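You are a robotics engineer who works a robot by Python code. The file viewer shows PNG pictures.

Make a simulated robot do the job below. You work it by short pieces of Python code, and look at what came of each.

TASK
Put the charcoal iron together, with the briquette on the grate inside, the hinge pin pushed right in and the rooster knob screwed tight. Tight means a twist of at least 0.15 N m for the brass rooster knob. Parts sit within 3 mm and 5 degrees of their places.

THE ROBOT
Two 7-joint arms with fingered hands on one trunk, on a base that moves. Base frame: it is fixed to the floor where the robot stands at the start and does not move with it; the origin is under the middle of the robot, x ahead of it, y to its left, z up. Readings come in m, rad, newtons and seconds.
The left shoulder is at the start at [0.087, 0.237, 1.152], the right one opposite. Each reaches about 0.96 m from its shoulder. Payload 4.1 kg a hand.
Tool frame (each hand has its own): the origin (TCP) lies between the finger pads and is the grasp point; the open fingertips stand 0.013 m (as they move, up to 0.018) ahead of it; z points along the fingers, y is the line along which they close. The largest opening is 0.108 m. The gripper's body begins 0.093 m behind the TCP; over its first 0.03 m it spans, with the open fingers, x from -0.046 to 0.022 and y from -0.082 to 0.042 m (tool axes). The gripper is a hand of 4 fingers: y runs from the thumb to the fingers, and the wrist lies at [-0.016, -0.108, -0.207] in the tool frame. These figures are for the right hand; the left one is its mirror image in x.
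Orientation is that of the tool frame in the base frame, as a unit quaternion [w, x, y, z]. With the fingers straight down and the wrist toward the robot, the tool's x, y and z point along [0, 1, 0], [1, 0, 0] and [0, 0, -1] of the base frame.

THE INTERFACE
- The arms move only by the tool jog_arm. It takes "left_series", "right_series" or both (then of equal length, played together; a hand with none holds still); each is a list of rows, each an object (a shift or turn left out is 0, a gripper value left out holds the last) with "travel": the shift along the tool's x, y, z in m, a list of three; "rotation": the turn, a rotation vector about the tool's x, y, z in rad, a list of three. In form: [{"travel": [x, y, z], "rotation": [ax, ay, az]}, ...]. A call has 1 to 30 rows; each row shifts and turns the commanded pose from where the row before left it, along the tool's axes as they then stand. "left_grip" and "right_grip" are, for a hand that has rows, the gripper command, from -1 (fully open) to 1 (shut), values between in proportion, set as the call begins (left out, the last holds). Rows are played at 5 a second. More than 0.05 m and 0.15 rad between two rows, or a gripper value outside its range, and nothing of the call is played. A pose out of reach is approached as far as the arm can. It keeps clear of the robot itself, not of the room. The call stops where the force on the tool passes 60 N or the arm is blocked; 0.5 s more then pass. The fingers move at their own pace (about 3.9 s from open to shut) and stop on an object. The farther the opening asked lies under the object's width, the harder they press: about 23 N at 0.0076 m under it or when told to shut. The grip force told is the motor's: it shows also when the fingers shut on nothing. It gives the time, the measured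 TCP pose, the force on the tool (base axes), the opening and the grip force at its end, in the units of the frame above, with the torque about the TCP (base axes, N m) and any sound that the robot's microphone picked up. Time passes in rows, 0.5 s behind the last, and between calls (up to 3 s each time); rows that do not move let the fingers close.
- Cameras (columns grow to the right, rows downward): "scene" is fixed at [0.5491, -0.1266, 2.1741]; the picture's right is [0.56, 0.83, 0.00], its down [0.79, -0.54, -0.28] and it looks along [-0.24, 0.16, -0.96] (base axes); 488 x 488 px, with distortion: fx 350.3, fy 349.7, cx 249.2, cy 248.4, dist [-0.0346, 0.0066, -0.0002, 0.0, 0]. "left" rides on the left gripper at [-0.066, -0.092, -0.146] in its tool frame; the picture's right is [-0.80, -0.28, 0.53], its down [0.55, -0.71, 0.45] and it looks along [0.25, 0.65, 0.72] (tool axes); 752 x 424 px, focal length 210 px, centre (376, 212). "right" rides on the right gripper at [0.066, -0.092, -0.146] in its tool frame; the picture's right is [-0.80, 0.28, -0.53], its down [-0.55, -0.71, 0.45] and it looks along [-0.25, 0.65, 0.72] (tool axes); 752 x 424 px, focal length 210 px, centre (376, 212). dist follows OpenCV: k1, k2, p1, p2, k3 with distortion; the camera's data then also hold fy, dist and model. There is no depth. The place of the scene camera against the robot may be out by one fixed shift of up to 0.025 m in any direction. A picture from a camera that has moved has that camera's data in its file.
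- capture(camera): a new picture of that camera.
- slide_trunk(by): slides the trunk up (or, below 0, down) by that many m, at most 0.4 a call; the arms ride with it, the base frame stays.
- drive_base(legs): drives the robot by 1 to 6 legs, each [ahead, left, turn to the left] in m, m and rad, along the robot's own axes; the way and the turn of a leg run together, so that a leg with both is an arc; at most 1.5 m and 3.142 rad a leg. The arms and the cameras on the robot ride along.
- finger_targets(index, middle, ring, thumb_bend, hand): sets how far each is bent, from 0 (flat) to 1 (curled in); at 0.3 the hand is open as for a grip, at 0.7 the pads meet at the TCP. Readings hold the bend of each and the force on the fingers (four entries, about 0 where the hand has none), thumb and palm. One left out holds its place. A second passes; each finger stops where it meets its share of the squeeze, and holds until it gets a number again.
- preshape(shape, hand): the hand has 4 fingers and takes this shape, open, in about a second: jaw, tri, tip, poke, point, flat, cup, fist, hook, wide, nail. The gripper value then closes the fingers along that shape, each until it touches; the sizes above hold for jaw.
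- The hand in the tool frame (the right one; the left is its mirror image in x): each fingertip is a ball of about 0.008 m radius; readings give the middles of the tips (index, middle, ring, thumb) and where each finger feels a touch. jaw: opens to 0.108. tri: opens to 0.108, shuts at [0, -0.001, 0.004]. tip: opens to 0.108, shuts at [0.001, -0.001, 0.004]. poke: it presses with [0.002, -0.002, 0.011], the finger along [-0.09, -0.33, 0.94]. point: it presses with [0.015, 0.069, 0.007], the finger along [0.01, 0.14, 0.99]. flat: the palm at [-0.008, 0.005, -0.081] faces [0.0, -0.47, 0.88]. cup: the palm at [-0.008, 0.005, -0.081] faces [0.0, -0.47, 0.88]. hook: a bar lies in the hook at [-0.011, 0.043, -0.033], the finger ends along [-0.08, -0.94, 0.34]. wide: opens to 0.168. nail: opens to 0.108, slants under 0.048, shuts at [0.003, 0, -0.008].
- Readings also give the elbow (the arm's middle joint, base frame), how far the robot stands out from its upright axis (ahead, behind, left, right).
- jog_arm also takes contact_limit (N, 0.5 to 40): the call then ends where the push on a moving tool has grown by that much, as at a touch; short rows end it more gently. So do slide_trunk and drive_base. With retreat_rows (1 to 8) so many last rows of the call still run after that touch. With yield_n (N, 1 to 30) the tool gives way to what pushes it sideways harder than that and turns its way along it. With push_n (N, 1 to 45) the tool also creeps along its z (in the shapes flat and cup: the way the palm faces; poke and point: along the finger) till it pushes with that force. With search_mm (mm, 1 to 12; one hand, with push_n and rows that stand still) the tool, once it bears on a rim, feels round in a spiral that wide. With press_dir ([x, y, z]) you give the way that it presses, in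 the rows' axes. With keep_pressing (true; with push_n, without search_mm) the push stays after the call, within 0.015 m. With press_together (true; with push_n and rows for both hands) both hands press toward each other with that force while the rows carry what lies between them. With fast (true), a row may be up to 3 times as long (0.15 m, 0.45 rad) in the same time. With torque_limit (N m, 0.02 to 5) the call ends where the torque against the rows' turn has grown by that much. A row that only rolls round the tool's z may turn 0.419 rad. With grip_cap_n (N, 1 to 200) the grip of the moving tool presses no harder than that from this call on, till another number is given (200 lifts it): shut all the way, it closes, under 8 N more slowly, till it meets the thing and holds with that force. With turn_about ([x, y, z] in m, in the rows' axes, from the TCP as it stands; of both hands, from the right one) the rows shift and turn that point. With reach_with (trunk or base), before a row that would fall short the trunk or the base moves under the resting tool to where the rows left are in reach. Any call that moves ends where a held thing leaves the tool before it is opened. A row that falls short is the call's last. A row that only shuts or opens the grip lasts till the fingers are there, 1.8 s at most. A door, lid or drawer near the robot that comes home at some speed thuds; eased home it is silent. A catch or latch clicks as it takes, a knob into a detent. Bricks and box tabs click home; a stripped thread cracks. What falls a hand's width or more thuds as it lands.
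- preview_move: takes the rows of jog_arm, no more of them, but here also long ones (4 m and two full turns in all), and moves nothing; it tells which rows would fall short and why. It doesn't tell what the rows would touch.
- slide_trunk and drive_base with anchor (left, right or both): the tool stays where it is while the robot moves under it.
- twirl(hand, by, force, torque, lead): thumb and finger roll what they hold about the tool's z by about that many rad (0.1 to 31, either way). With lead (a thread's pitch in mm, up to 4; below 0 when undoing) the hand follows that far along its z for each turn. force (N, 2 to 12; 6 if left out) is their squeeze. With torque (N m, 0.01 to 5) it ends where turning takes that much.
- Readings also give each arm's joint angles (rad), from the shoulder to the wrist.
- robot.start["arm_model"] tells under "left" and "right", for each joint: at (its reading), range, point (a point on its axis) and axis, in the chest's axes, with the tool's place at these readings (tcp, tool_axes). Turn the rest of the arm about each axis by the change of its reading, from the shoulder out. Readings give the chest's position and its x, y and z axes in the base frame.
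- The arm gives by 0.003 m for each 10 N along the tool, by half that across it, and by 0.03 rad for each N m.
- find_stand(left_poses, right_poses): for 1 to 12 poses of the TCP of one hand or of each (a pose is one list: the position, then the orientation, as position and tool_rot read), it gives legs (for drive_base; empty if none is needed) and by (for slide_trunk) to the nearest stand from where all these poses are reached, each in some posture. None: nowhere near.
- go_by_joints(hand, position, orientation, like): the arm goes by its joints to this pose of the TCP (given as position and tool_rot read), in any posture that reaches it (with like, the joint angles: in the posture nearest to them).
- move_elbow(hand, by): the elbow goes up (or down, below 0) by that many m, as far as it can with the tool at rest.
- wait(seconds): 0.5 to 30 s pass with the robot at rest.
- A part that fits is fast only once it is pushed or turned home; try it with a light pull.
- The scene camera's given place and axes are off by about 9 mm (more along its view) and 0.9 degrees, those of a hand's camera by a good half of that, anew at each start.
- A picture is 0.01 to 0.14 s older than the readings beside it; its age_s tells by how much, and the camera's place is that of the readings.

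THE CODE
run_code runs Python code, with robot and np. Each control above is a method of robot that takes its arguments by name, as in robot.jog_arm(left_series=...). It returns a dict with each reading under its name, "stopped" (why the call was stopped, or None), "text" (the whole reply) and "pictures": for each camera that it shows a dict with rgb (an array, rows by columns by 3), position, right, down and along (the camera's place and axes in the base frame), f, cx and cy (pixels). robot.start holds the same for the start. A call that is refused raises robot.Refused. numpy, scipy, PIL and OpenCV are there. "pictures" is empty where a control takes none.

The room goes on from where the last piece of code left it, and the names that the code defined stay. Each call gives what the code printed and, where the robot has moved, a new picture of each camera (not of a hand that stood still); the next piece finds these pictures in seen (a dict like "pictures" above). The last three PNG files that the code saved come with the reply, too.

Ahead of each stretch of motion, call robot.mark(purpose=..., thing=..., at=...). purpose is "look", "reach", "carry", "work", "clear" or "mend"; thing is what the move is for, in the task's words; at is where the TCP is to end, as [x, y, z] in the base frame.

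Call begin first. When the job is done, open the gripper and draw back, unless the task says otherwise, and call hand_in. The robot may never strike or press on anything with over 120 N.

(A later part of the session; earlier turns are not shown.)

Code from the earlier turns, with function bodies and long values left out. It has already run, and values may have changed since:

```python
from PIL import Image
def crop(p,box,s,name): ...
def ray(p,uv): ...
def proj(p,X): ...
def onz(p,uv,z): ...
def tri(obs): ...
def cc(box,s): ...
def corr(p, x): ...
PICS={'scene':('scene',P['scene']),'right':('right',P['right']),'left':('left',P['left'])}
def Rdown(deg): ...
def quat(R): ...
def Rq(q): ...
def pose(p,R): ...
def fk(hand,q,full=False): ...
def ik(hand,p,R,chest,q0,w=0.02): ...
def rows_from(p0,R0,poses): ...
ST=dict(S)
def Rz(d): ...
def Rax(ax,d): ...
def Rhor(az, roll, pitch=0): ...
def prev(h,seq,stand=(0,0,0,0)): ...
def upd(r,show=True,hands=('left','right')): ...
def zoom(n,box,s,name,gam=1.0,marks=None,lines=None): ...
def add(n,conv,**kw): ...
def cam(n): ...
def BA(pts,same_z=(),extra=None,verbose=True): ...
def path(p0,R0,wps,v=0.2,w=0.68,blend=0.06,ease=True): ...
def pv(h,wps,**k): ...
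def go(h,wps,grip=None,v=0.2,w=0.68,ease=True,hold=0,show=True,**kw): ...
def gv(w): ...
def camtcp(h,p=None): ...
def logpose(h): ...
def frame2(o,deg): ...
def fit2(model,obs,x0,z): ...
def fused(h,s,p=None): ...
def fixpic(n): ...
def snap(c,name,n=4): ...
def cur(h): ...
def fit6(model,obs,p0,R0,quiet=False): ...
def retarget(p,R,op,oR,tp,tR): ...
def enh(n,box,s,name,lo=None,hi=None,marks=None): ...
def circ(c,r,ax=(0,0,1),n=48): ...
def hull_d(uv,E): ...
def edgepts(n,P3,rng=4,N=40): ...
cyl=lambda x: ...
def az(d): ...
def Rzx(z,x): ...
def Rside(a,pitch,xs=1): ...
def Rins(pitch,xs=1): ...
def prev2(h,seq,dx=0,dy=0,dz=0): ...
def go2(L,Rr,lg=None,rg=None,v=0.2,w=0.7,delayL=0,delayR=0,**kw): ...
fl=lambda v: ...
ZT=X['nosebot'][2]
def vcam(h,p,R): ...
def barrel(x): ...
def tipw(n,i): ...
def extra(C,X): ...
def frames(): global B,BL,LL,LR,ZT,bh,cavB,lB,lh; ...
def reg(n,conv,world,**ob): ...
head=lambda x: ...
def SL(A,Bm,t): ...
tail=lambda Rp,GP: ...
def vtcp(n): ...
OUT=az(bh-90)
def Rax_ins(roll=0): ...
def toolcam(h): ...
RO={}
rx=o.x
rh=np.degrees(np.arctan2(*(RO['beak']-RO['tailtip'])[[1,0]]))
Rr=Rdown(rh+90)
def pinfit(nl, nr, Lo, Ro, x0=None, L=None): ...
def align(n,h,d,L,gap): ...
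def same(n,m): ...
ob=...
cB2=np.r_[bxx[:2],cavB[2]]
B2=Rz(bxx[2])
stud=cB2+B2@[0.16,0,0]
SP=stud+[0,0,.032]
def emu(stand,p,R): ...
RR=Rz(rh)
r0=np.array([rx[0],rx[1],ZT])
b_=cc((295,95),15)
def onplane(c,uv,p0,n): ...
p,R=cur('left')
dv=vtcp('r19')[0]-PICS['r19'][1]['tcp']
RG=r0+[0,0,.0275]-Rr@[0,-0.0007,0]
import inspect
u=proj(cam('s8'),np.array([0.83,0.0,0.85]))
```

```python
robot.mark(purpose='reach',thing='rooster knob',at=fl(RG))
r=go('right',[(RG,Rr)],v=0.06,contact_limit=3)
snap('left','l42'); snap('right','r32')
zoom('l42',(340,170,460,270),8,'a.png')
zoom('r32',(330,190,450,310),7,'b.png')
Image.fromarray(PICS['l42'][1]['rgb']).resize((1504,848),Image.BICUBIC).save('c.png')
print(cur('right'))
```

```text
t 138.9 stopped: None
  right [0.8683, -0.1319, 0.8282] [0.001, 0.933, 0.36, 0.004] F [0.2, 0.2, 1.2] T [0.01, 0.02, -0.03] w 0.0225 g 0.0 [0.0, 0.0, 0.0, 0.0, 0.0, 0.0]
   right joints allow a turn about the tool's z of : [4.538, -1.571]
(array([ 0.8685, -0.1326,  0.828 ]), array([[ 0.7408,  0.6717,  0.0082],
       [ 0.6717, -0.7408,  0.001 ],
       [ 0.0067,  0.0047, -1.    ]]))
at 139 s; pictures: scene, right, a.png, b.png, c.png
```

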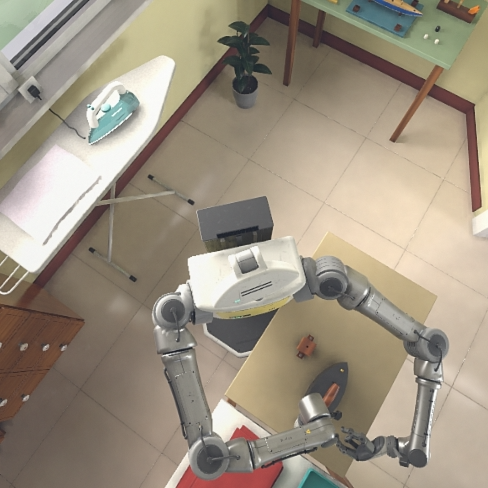

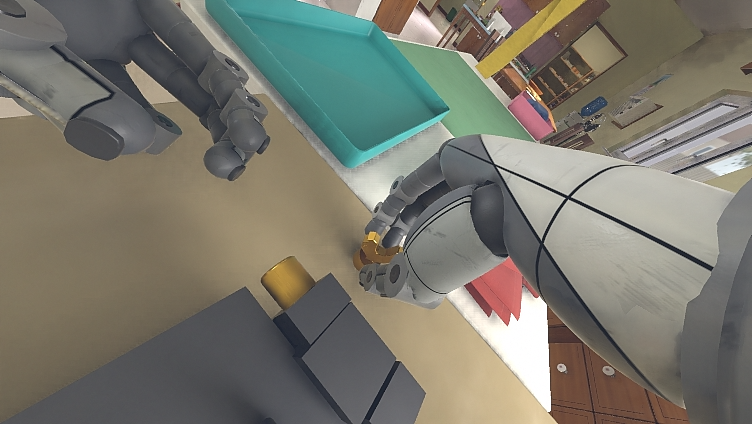

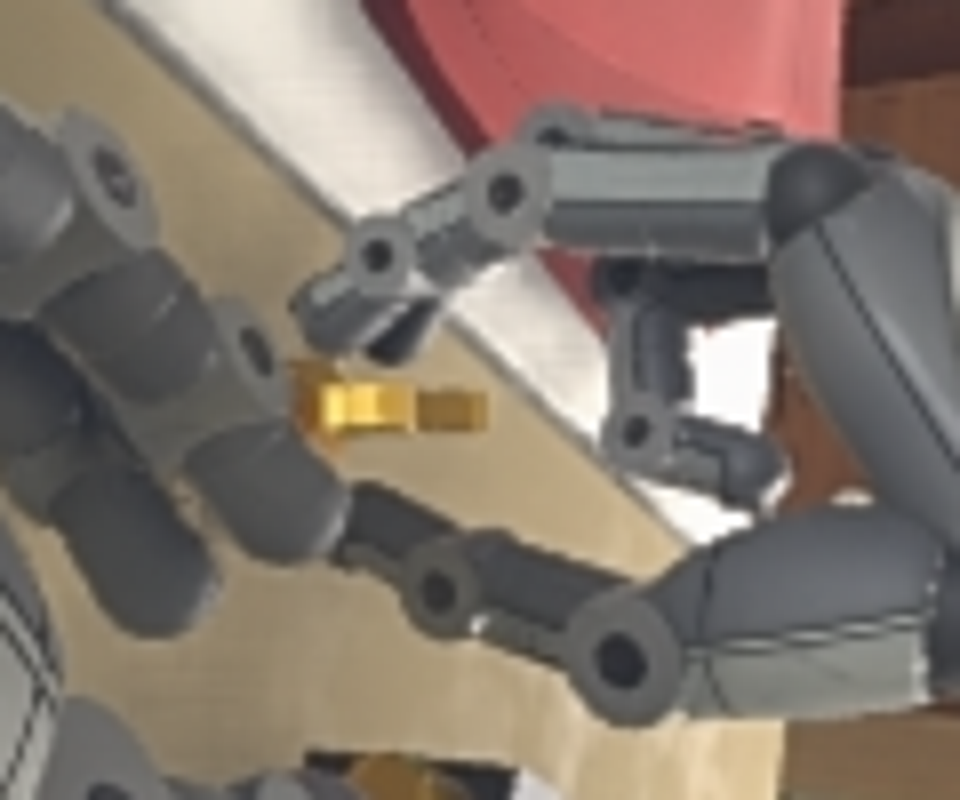

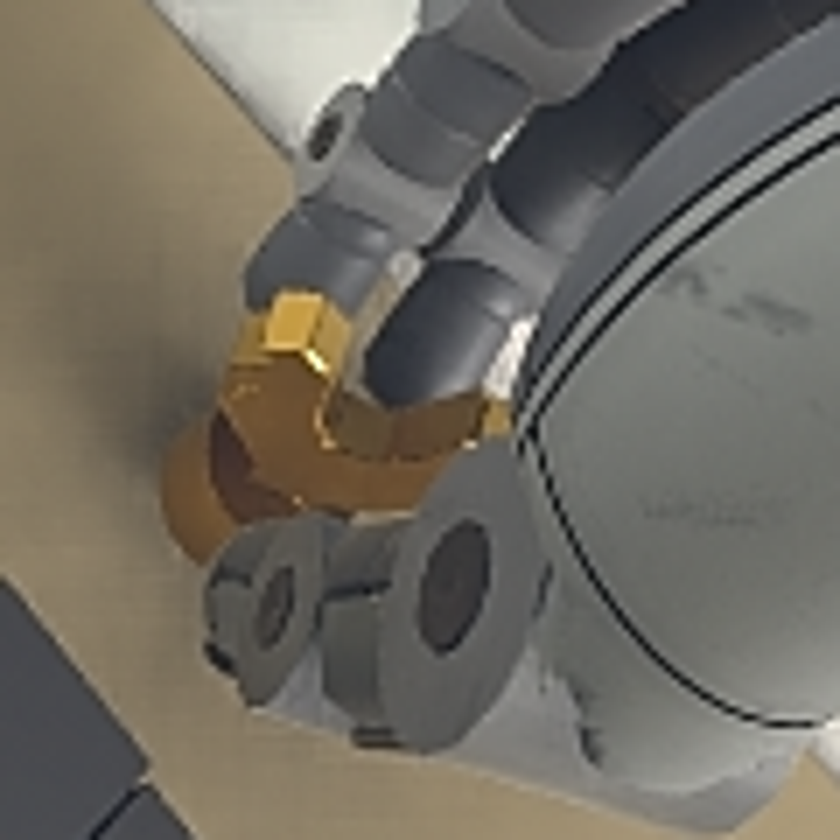

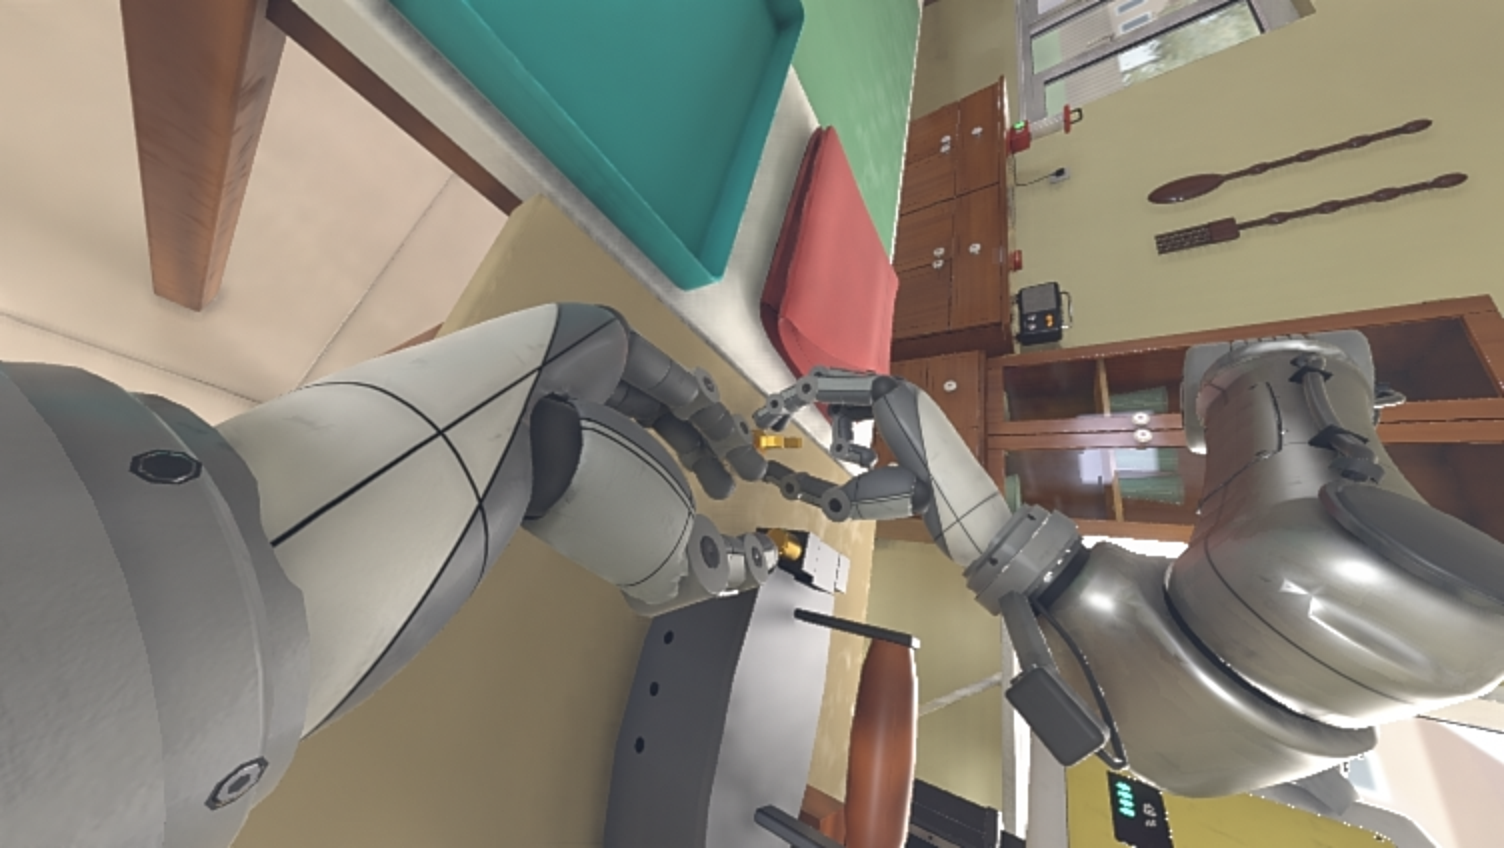

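```python
def rooster_lines(p,hd,Rt=np.eye(3),th=0.0078):
    Rm=Rt@Rz(hd) if Rz(90)[1,0]>0.99 else Rt@Rz(np.radians(hd))
    ol=np.array([(-4,13.5),(-10,18),(-16,25),(-18,37),(-14,41.5),(-9,38),(-7,30),(-2,28),(4,30),(6,40),(11,43),(17.5,35.5),(13,32),(12,23),(5,16),(4,13.5)])/1000
    Ls=[]
    for s in(-1,1):
        Ls.append(p+np.c_[ol[:,0],np.full(len(ol),s*th/2),ol[:,1]]@Rm.T)
    Ls.append(p+circ([0,0,0],0.0105)@Rm.T); Ls.append(p+circ([0,0,0.0135],0.0105)@Rm.T)
    return Ls
zoom('r32',(340,215,420,295),12,'b.png',gam=0.7,lines=rooster_lines(r0,rh),marks=[tipw('r32',i) for i in (0,1,3)])
zoom('l42',(360,195,420,245),16,'a.png',gam=0.7,lines=rooster_lines(r0,rh),marks=[tipw('r32',i) for i in (0,1,3)])
zoom('r32',(340,215,420,295),12,'c.png',gam=0.7)
```

```text
at 139 s; pictures: b.png, a.png, c.png
```

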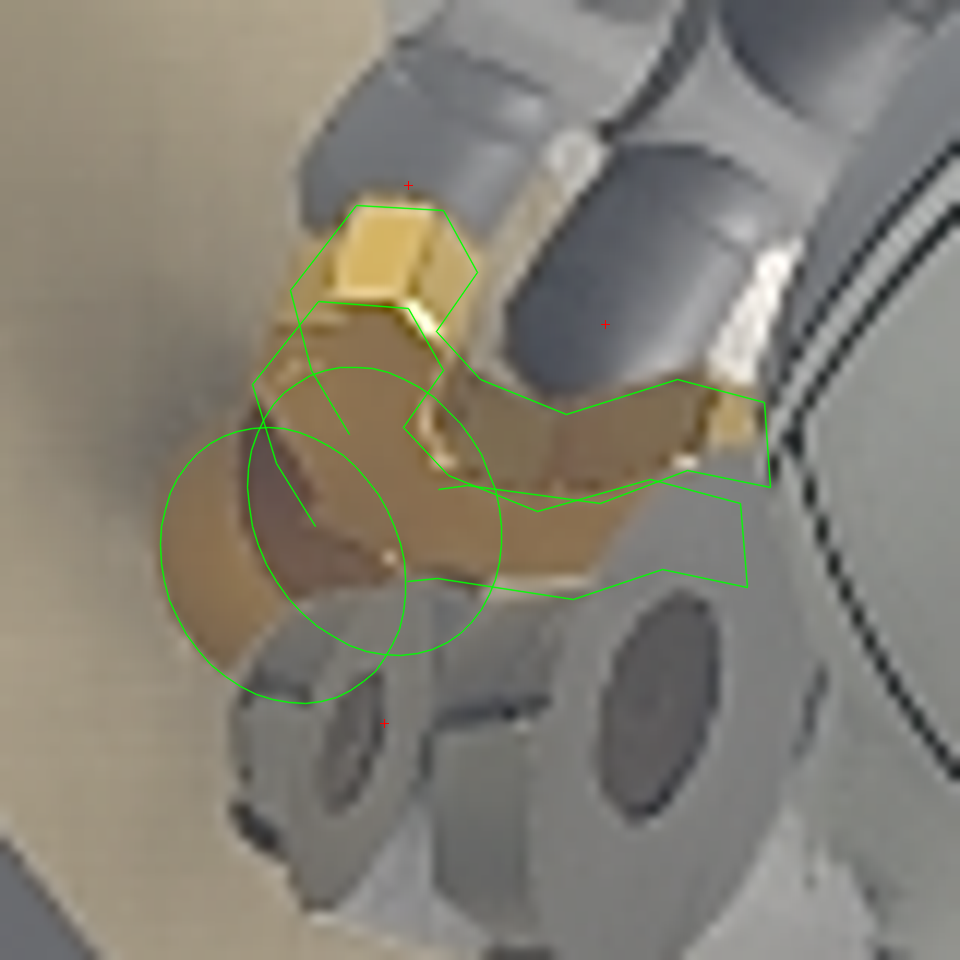

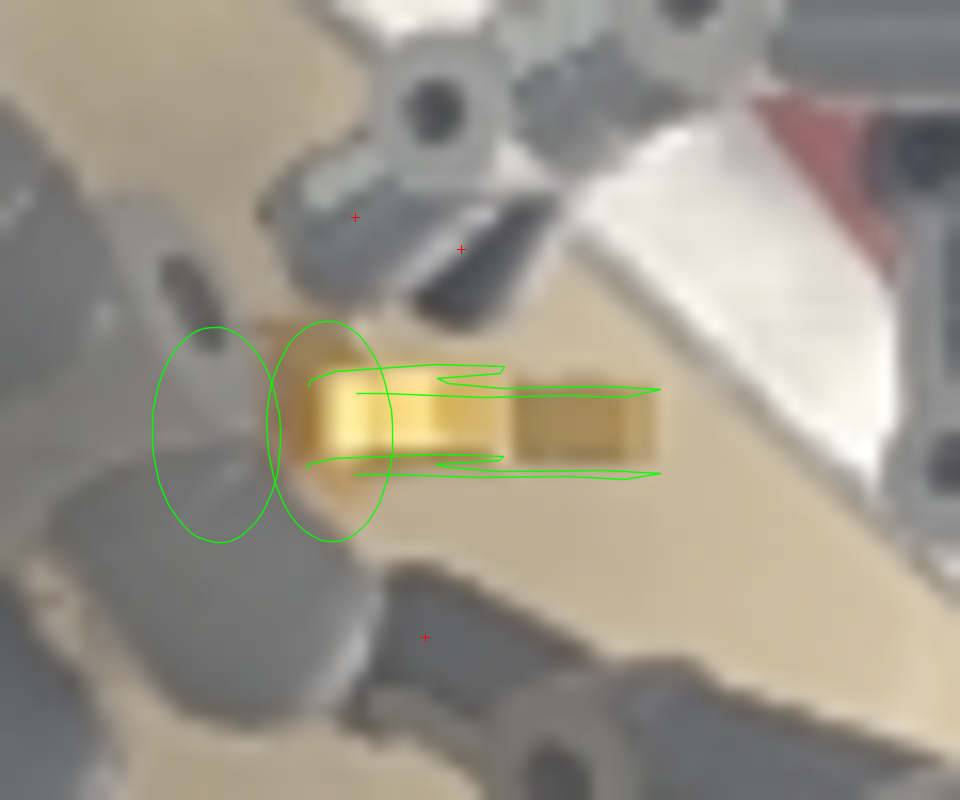

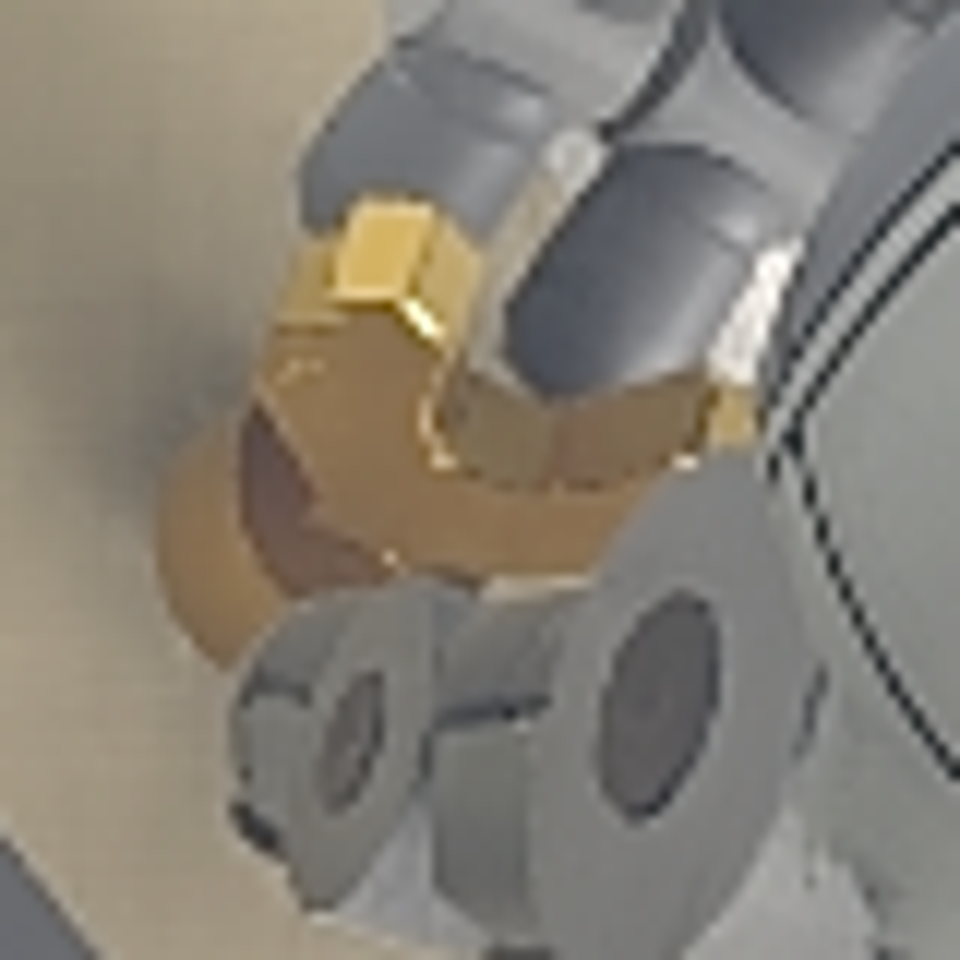

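```python
r=upd(robot.jog_arm(right_series=[{'travel':[0,0.0016,0]}]),hands=('right',))
r=upd(robot.jog_arm(right_series=[{}]*4,right_grip=1.0,grip_cap_n=14),hands=('right',))
print(ST['right_fingertips'],ST['right_bend'])
snap('left','l43'); snap('right','r33')
zoom('r33',(340,215,420,295),12,'b.png',gam=0.7,lines=rooster_lines(r0,rh),marks=[tipw('r33',i) for i in (0,1,3)])
zoom('l43',(360,195,420,245),16,'a.png',gam=0.7,lines=rooster_lines(r0,rh),marks=[tipw('r33',i) for i in (0,1,3)])
print(cur('right'))
```

```text
t 139.4 stopped: None
  right [0.8695, -0.1339, 0.8289] [0.001, 0.933, 0.36, 0.004] F [-0.6, 0.4, -0.4] T [-0.02, 0.01, 0.02] w 0.0225 g 0.1 [0.0, 0.0, 0.1, 0.1, 0.1, 0.0]
   right joints allow a turn about the tool's z of : [4.538, -1.396]
t 141.7 stopped: None
  right [0.8695, -0.1338, 0.8288] [0.001, 0.933, 0.36, 0.004] F [-1.2, -0.3, 1.0] T [-0.01, -0.01, -0.04] w 0.0052 g 14.5 [6.4, 6.0, 0.1, 0.0, 12.4, 0.1]
   left_mean force : [-0.01, 0.16, 0.15]
   right_mean force : [-0.07, -0.02, 0.27]
   right_touch : [[0.0083, 0.0043, 0.0038], [-0.01, 0.0029, 0.0046], None, [0.0005, -0.0042, 0.0034]]
   right joints allow a turn about the tool's z of : [4.538, -1.396]
[[0.0092, 0.011, 0.0041], [-0.0103, 0.0096, 0.0033], [-0.0269, -0.0055, -0.0694], [0.001, -0.0104, 0.003]] [0.69, 0.69, 1.0, 0.68]
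(array([ 0.8698, -0.1333,  0.828 ]), array([[ 0.7408,  0.6717,  0.0082],
       [ 0.6717, -0.7408,  0.001 ],
       [ 0.0067,  0.0047, -1.    ]]))
at 142 s; pictures: scene, right, b.png, a.png
```

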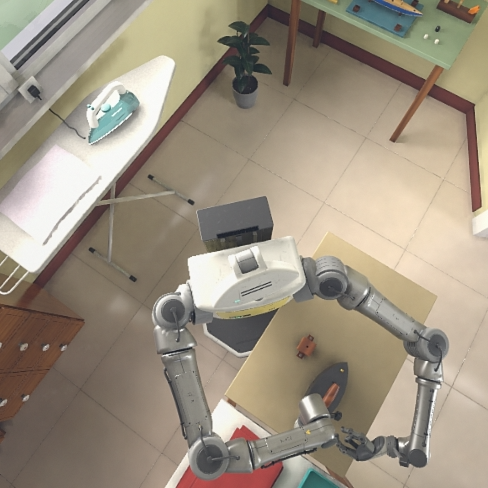

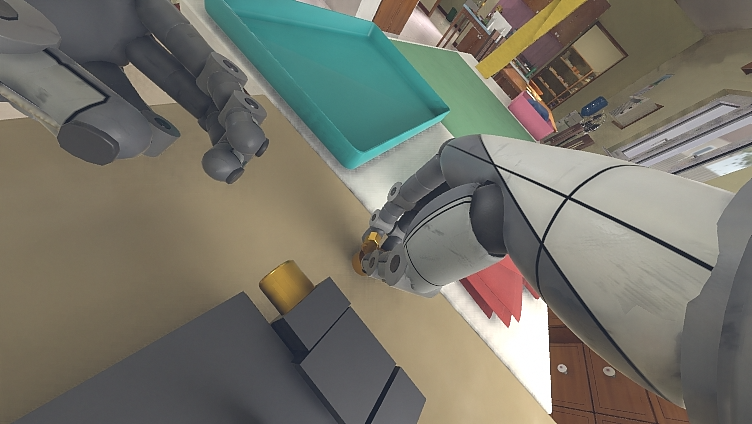

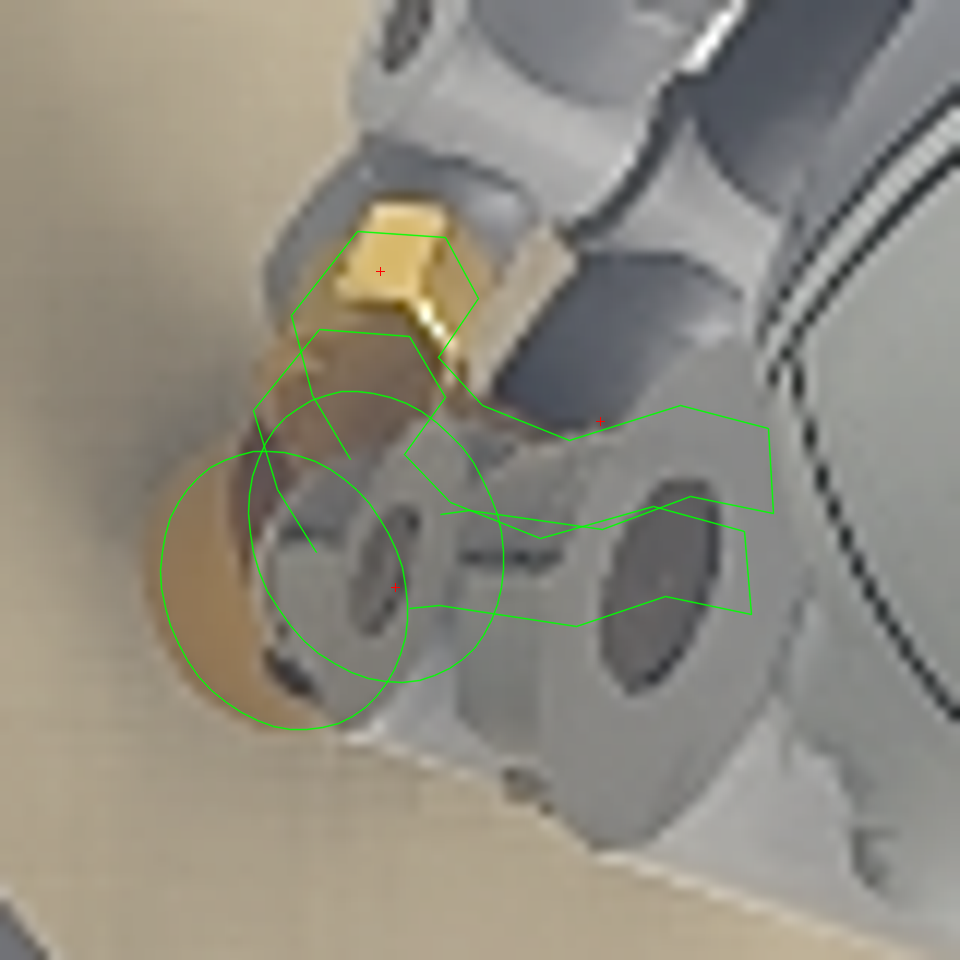

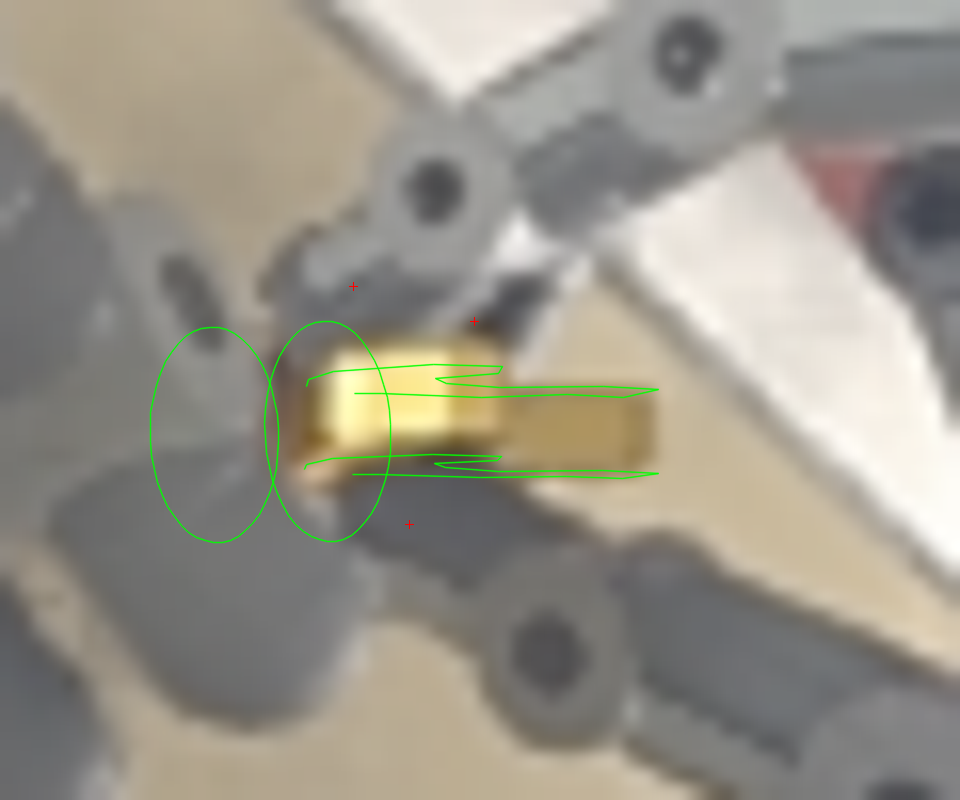

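```python
robot.mark(purpose='carry',thing='rooster knob',at=fl([stud[0],stud[1],0.904]))
p,R=cur('right')
r=go('right',[(p+np.array([-0.002,0,0.06]),Rr)],v=0.10,hold=2)
print(ST['right_fingertips'],ST['right_bend'])
snap('left','l44'); snap('right','r34')
p,R=cur('right')
kb=np.array([-0.0003,0.0,0.0275])
L=rooster_lines(p+R@kb,rh-4)
zoom('r34',(340,215,420,295),12,'b.png',gam=0.7,lines=L,marks=[tipw('r34',i) for i in (0,1,3)])
u=proj(cam('l44'),p).astype(int)
bx=(u[0]-35,u[1]-25,u[0]+25,u[1]+25); print(bx)
zoom('l44',bx,16,'a.png',gam=0.9,lines=L,marks=[tipw('r34',i) for i in (0,1,3)])
zoom('l44',bx,16,'c.png',gam=0.9)
print(p,R)
```

```text
t 143.8 stopped: None
  right [0.8677, -0.1339, 0.8874] [0.0, 0.935, 0.356, -0.003] F [0.1, -0.1, -1.1] T [0.03, -0.03, -0.03] w 0.0052 g 13.7 [6.3, 6.0, 0.1, 0.0, 12.2, 0.1]
   left_mean force : [0.14, -0.35, -0.01]
   right_mean force : [0.04, -0.42, -0.79]
   right_touch : [[0.0082, 0.0054, 0.0039], [-0.0096, 0.0033, 0.0041], None, [-0.0001, -0.0046, 0.0028]]
   right joints allow a turn about the tool's z of : [4.538, -1.571]
[[0.0092, 0.011, 0.0041], [-0.0103, 0.0096, 0.0033], [-0.0269, -0.0048, -0.071], [0.001, -0.0104, 0.003]] [0.69, 0.69, 1.0, 0.68]
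(np.int64(391), np.int64(195), np.int64(451), np.int64(245))
[ 0.868  -0.1334  0.8877] [[ 0.7468  0.6651 -0.0056]
 [ 0.6651 -0.7468 -0.0021]
 [-0.0056 -0.0021 -1.    ]]
at 144 s; pictures: scene, right, b.png, a.png, c.png
```

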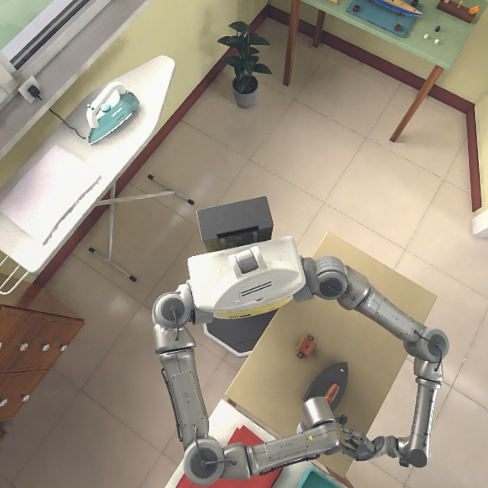

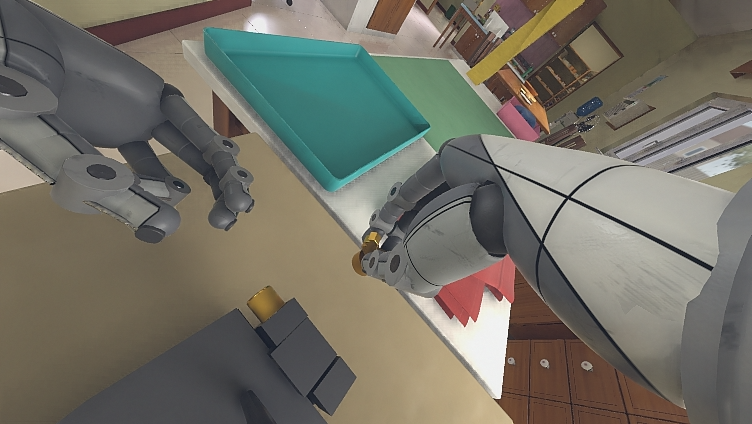

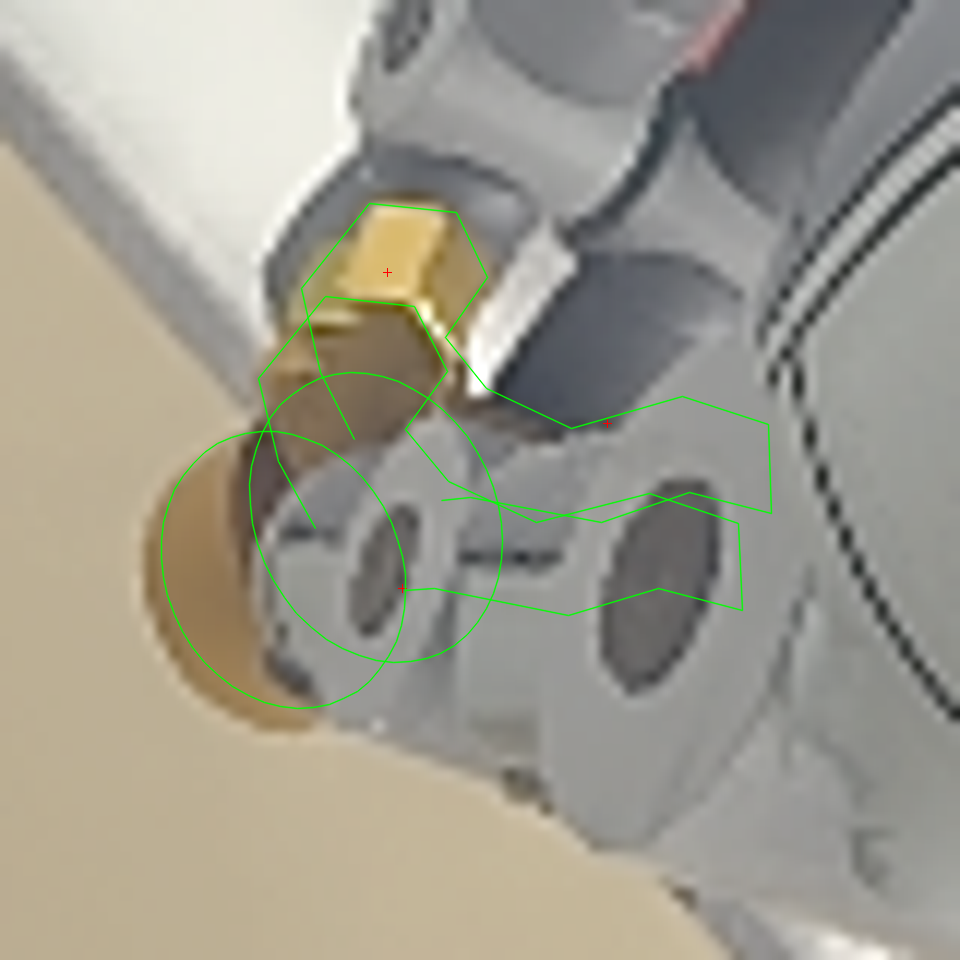

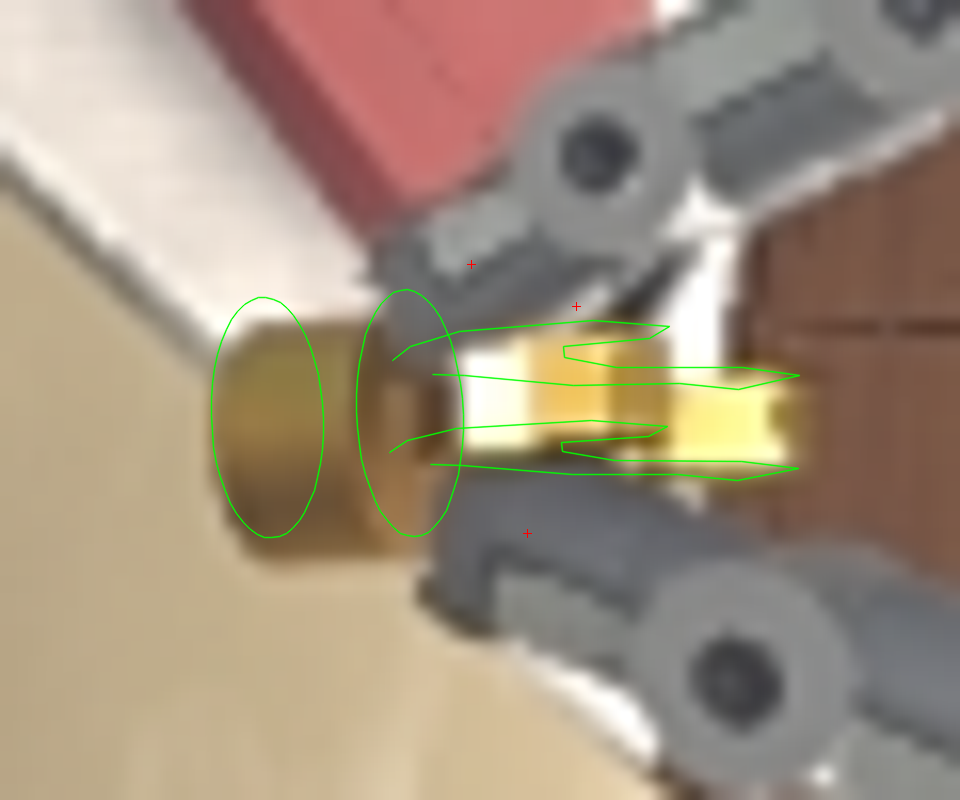

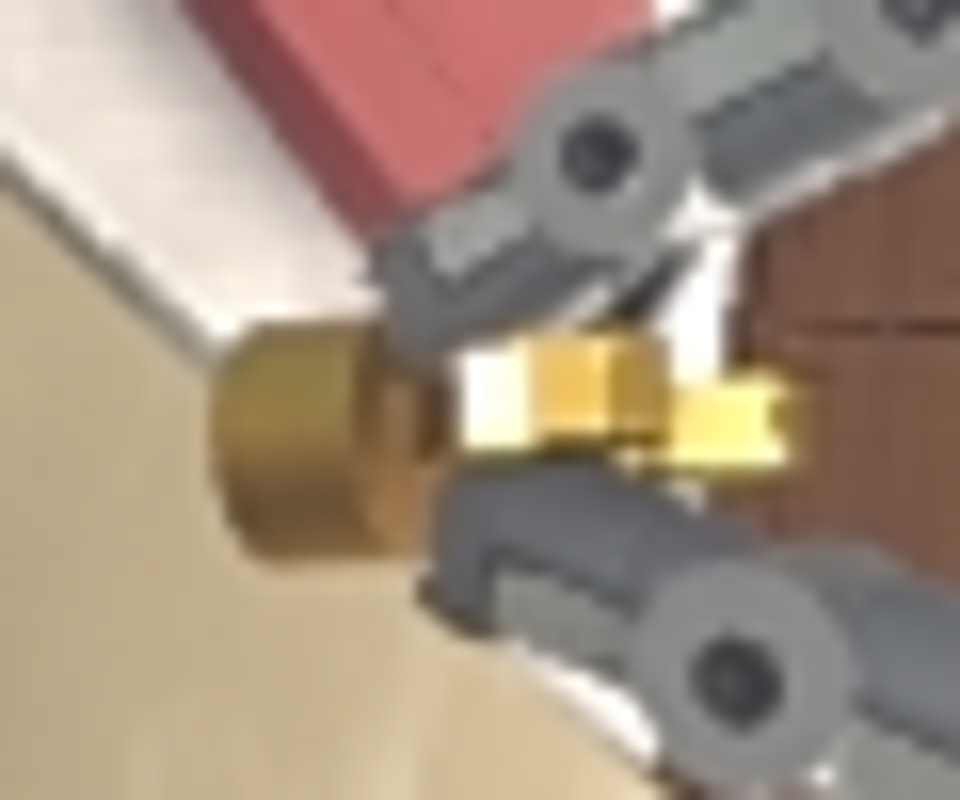

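```python
print(LL); print(BL)
p,R=PICS['r34'][1]['tcp'],PICS['r34'][1]['R']
def grid(p,R,x):
    L=[]
    for y in np.arange(-0.06,0.061,0.01): L.append(np.array([p+R@np.array([x,y,z]) for z in(0.02,-0.08)]))
    for z in np.arange(-0.08,0.021,0.01): L.append(np.array([p+R@np.array([x,y,z]) for y in(-0.06,0.06)]))
    return L
zoom('l44',(395,165,505,275),9,'a.png',gam=0.8,lines=grid(p,R,-0.01))
zoom('l44',(395,165,505,275),9,'b.png',gam=0.8)
zoom('l44',(360,290,480,424),7,'c.png',gam=0.7)
```

```text
{'lidnose': array([ 0.1993,  0.    , -0.0001]), 'lidhole': array([0.1646, 0.0001, 0.0001]), 'lidb1': array([ 0.    ,  0.0457, -0.    ]), 'lidb2': array([-0.    , -0.0457,  0.    ]), 'postFt': array([0.1144, 0.0002, 0.0661]), 'postFb': array([0.1146, 0.0004, 0.    ]), 'lidlug1': array([-0.0229,  0.0145,  0.0132]), 'postBt': array([ 0.0191, -0.0003,  0.0664]), 'lidlug2': array([-0.0225, -0.0143,  0.0133]), 'lidlug3': array([ 0.0017, -0.0149,  0.0133]), 'lidlug4': array([0.0019, 0.0143, 0.0133])}
{'studtop': array([0.16  , 0.0001, 0.0158]), 'studbase': array([ 0.1601, -0.0003, -0.0003]), 'nosebot': array([ 0.1943, -0.    , -0.0598]), 'nosetop': array([ 0.1946,  0.    , -0.    ]), 'cavFn': array([0.1373, 0.031 , 0.0002]), 'cavFf': array([ 0.1374, -0.031 , -0.0001]), 'backn': array([-0.0048,  0.0458, -0.0001]), 'backf': array([-0.005 , -0.0456,  0.    ]), 'cavBf': array([-0.0001, -0.0408,  0.    ]), 'cavBn': array([ 0.0001,  0.0408, -0.    ]), 'backbotn': array([-0.0049,  0.0458, -0.0597]), 'cavFfb': array([ 0.1376, -0.0297, -0.0505]), 'lugN_of': array([-0.0065,  0.0322,  0.0191]), 'lugN_ob': array([-0.0279,  0.0322,  0.0192]), 'lugN_ib': array([-0.0277,  0.0167,  0.0193]), 'lugF_ob': array([-0.0278, -0.0294,  0.0191]), 'lugF_of': array([-0.0067, -0.0292,  0.0192]), 'lugF_ib':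 array([-0.0279, -0.0157,  0.0191]), 'lugF_if': array([-0.0066, -0.0152,  0.0192]), 'holeFi': array([-0.0169, -0.0154,  0.0082]), 'lugN_if': array([-0.0063,  0.0169,  0.0196])}
at 144 s; pictures: a.png, b.png, c.png
```

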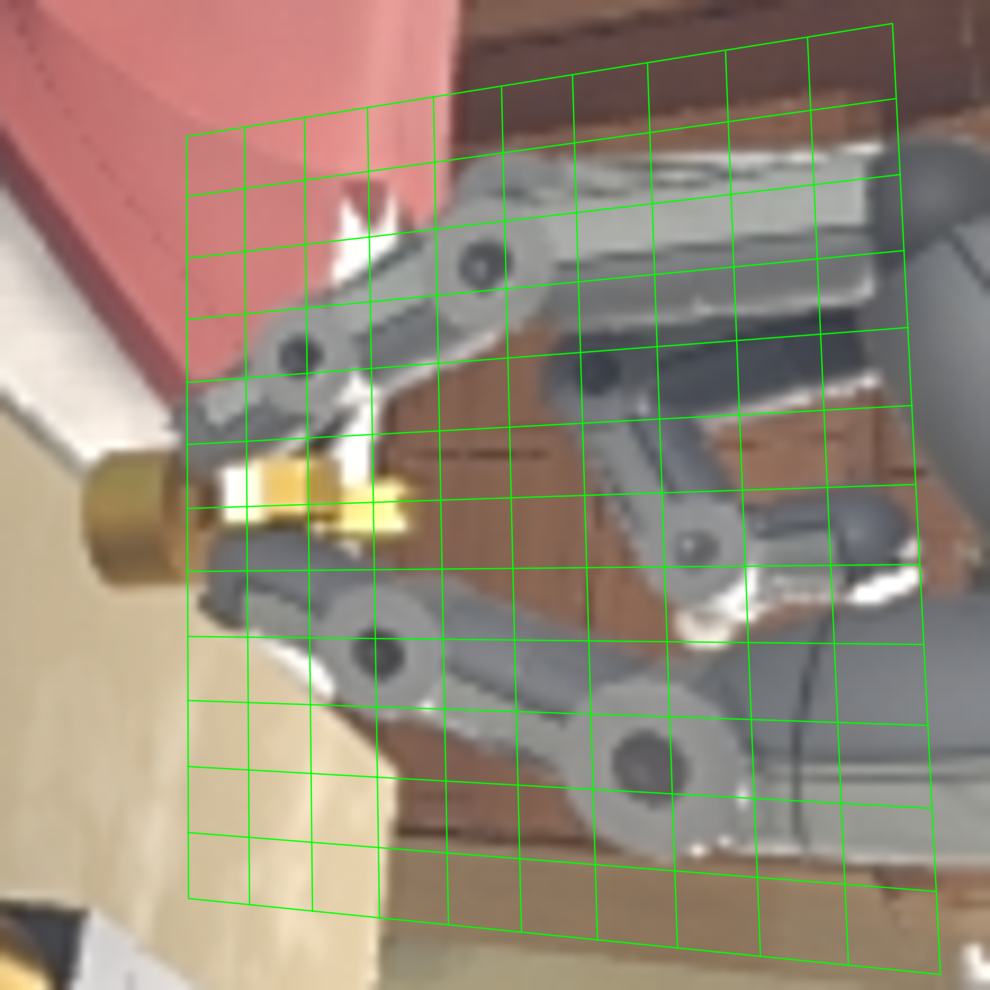

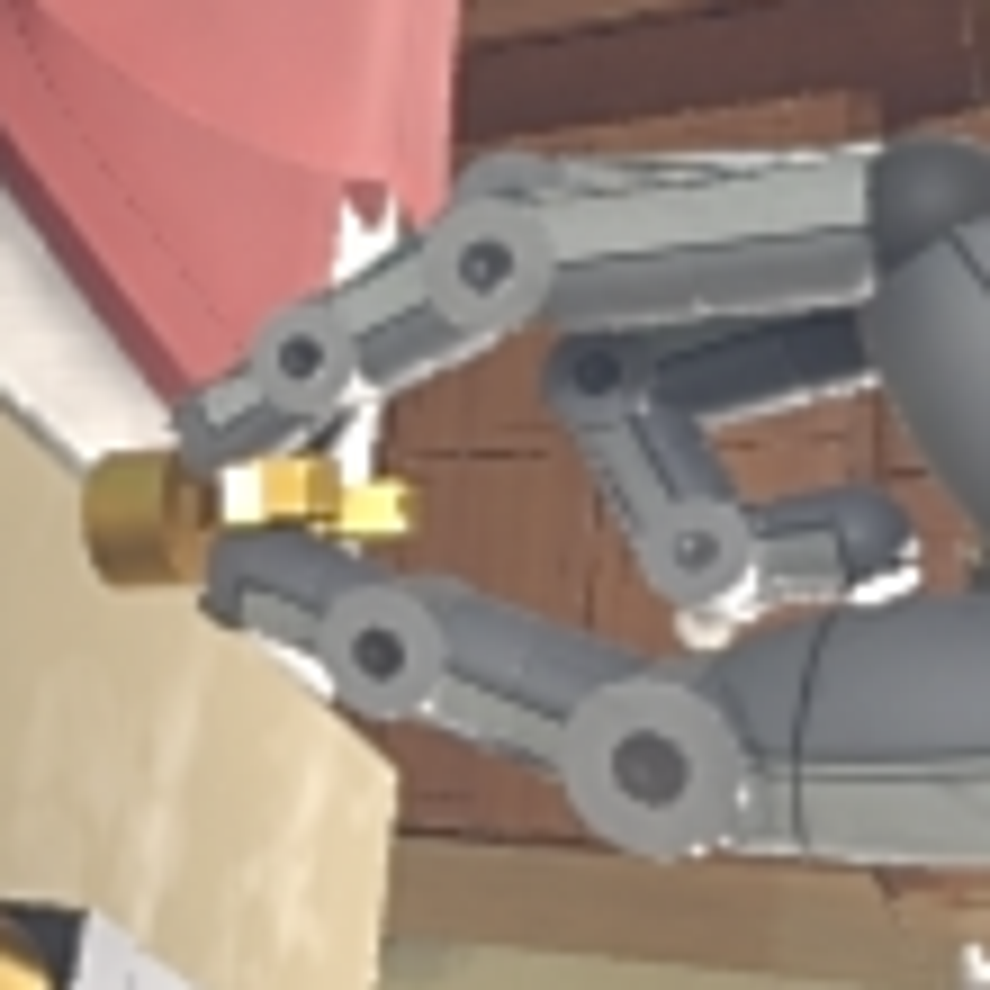

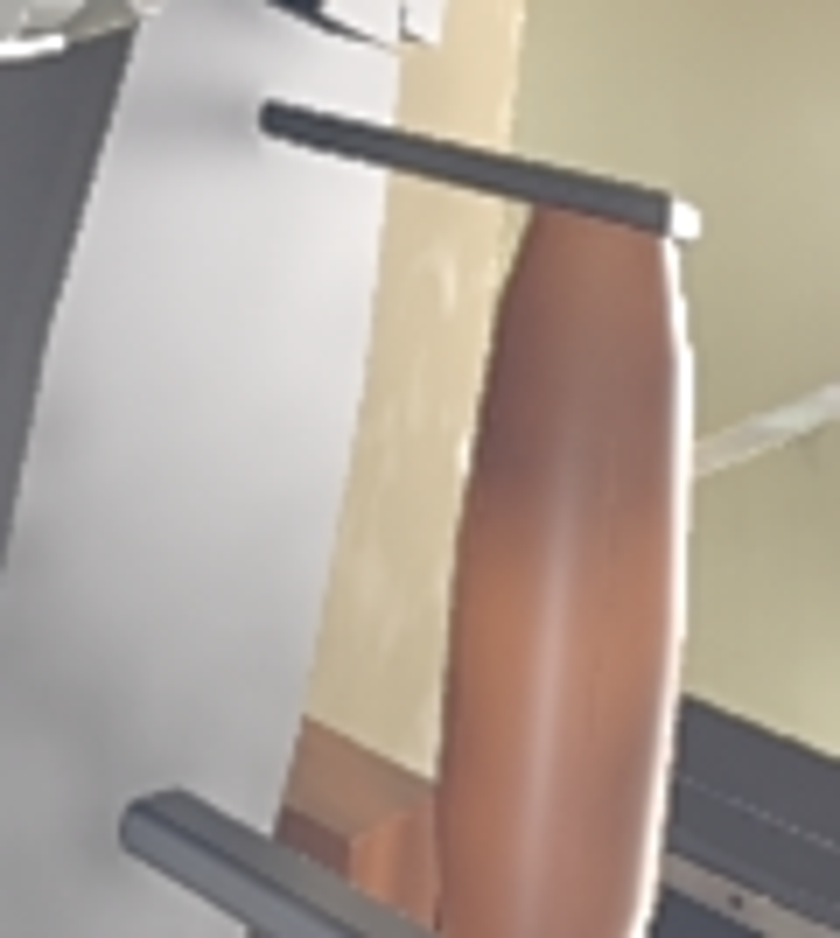

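```python
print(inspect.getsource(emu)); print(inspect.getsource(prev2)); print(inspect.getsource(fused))
am=robot.start['arm_model']
for h in am:
    for k,v in am[h].items(): print(h,k,np.array(v).round(3).tolist())
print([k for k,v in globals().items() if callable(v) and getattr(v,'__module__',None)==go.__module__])
print(ST['right_joint angles'],ST['chest position'],ST['chest axes'],ST['trunk travel left (down, up)'])
```

```text
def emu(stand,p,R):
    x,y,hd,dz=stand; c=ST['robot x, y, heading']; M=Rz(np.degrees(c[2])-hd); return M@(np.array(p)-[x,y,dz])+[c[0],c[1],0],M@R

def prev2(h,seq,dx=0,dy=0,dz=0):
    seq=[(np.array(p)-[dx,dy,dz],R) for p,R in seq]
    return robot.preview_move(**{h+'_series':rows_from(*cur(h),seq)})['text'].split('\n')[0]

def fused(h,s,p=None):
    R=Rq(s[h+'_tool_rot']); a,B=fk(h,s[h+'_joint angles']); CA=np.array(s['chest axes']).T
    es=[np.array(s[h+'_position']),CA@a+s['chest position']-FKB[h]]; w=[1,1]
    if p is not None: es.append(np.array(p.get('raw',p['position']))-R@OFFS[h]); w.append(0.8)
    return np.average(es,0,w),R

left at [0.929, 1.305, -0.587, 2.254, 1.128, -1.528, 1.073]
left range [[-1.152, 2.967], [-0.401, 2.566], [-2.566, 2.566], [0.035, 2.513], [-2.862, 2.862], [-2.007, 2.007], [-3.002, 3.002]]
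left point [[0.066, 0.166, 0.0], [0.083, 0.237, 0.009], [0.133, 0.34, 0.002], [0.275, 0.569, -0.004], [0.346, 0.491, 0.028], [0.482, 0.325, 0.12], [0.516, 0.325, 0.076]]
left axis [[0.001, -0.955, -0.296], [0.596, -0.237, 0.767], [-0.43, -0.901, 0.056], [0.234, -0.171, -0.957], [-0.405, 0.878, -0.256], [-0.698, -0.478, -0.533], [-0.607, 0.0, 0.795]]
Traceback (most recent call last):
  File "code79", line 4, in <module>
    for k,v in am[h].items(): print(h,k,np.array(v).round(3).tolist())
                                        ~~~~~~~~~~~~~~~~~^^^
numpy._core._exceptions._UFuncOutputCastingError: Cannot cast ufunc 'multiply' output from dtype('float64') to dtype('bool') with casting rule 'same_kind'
at 144 s; pictures: none, as the robot has not moved
```

```python
import time
bx,by,bh=ST['robot x, y, heading']; bh=np.degrees(bh)
def stroke_prev(stand,y0,span=185,h='right',ystart=-48):
    P=np.array([stud[0],stud[1],0.895]); seq=[]
    p,R=cur(h); top=P+[0,0,0.09]
    ys=ystart+(stand[2]-bh)
    n=max(2,int(abs(y0-ys)/30)+1)
    pe,_=emu(stand,top,Rdown(0))
    for t in np.linspace(0,1,n+1)[1:]:
        seq.append((p+(pe-p)*min(1,t*2),emu(stand,top,Rdown(ys+(y0-ys)*t))[1]))
    for y in np.linspace(y0,y0-span,13): seq.append(emu(stand,P,Rdown(y)))
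    return n,prev2(h,seq)
t0=time.time()
for hd in(-22,-10,3):
    for dz in(0,0.1,0.2):
        n,t=stroke_prev((bx,by,hd,dz),-105); print(hd,dz,n,t[:230])
print(time.time()-t0)
```

```text
-22 0 2 right hand would fall short: row 1, 2, 3, 4, 5, 6, 7, 8, 9, 10, 11, 12, 13, 14, 15 (row 1: the arm would meet the robot's body; short by 0.08 m and 0.157 rad; another posture of the arm reaches the last pose; with reach_with the r
-22 0.1 2 right hand would fall short: row 1, 2, 3, 4, 5, 6, 7, 8, 9, 10, 11, 12, 13, 14, 15 (row 1: the arm would meet the robot's body; short by 0.074 m and 0.157 rad; another posture of the arm reaches the last pose; with reach_with the 
-22 0.2 2 right hand would fall short: row 1, 2, 3, 4, 5, 6, 7, 8, 9, 10, 11, 12, 13, 14, 15 (row 1: the arm would meet the robot's body; short by 0.079 m and 0.14 rad; another posture of the arm reaches the last pose; with reach_with the r
-10 0 3 right hand would fall short: row 3, 4 (row 3: the arm would meet the robot's body; short by 0.0 m and 0.314 rad; another posture of the arm reaches the last pose; with reach_with the robot looks for a place from which the rows are
-10 0.1 3 every row is in reach
-10 0.2 3 right hand would fall short: row 4, 5, 6, 7, 8, 9, 10, 11, 12, 13, 14, 15, 16 (row 4: the arm would meet the robot's body; short by 0.077 m and 0.0 rad; another posture of the arm reaches the last pose; with reach_with the robot l
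3 0 3 every row is in reach
3 0.1 3 every row is in reach
3 0.2 3 right hand would fall short: row 4, 5, 6, 7, 8, 9, 10, 11, 12, 13, 14, 15, 16 (row 4: the arm would meet the other arm; short by 0.004 m and 0.0 rad; another posture of the arm reaches the last pose; with reach_with the robot look
8.013428926467896
at 144 s; pictures: scene
```

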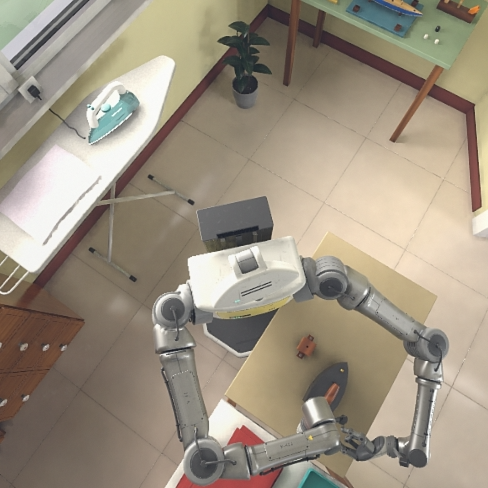

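```python
def stroke_prev(stand,y0,span=185,h='right',ystart=-48,back=True):
    P=np.array([stud[0],stud[1],0.895]); seq=[]
    p,R=cur(h); top=P+[0,0,0.09]
    ys=ystart+(stand[2]-bh)
    n=max(2,int(abs(y0-ys)/30)+1)
    pe,_=emu(stand,top,Rdown(0))
    for t in np.linspace(0,1,n+1)[1:]:
        seq.append((p+(pe-p)*min(1,t*2),emu(stand,top,Rdown(ys+(y0-ys)*t))[1]))
    for y in np.linspace(y0,y0-span,13): seq.append(emu(stand,P,Rdown(y)))
    if back:
        for y in np.linspace(y0-span,y0,12): seq.append(emu(stand,P+[0,0,0.028],Rdown(y)))
    return n,prev2(h,seq)
for hd in(-3,3,10,18):
    for dz in(0,):
        for span in(190,240):
            n,t=stroke_prev((bx,by,hd,dz),-105,span); print(hd,dz,span,n,t[:200])
```

```text
-3 0 190 3 every row is in reach
-3 0 240 3 every row is in reach
3 0 190 3 every row is in reach
3 0 240 3 every row is in reach
10 0 190 3 every row is in reach
10 0 240 3 every row is in reach
18 0 190 4 every row is in reach
18 0 240 4 right hand would fall short: row 18, 19 (row 18: joint 3, 4, 7 at its end (1 is at the shoulder); short by 0.008 m and 0.0 rad; another posture of the arm reaches the last pose; with reach_with the ro
at 144 s; pictures: scene
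```

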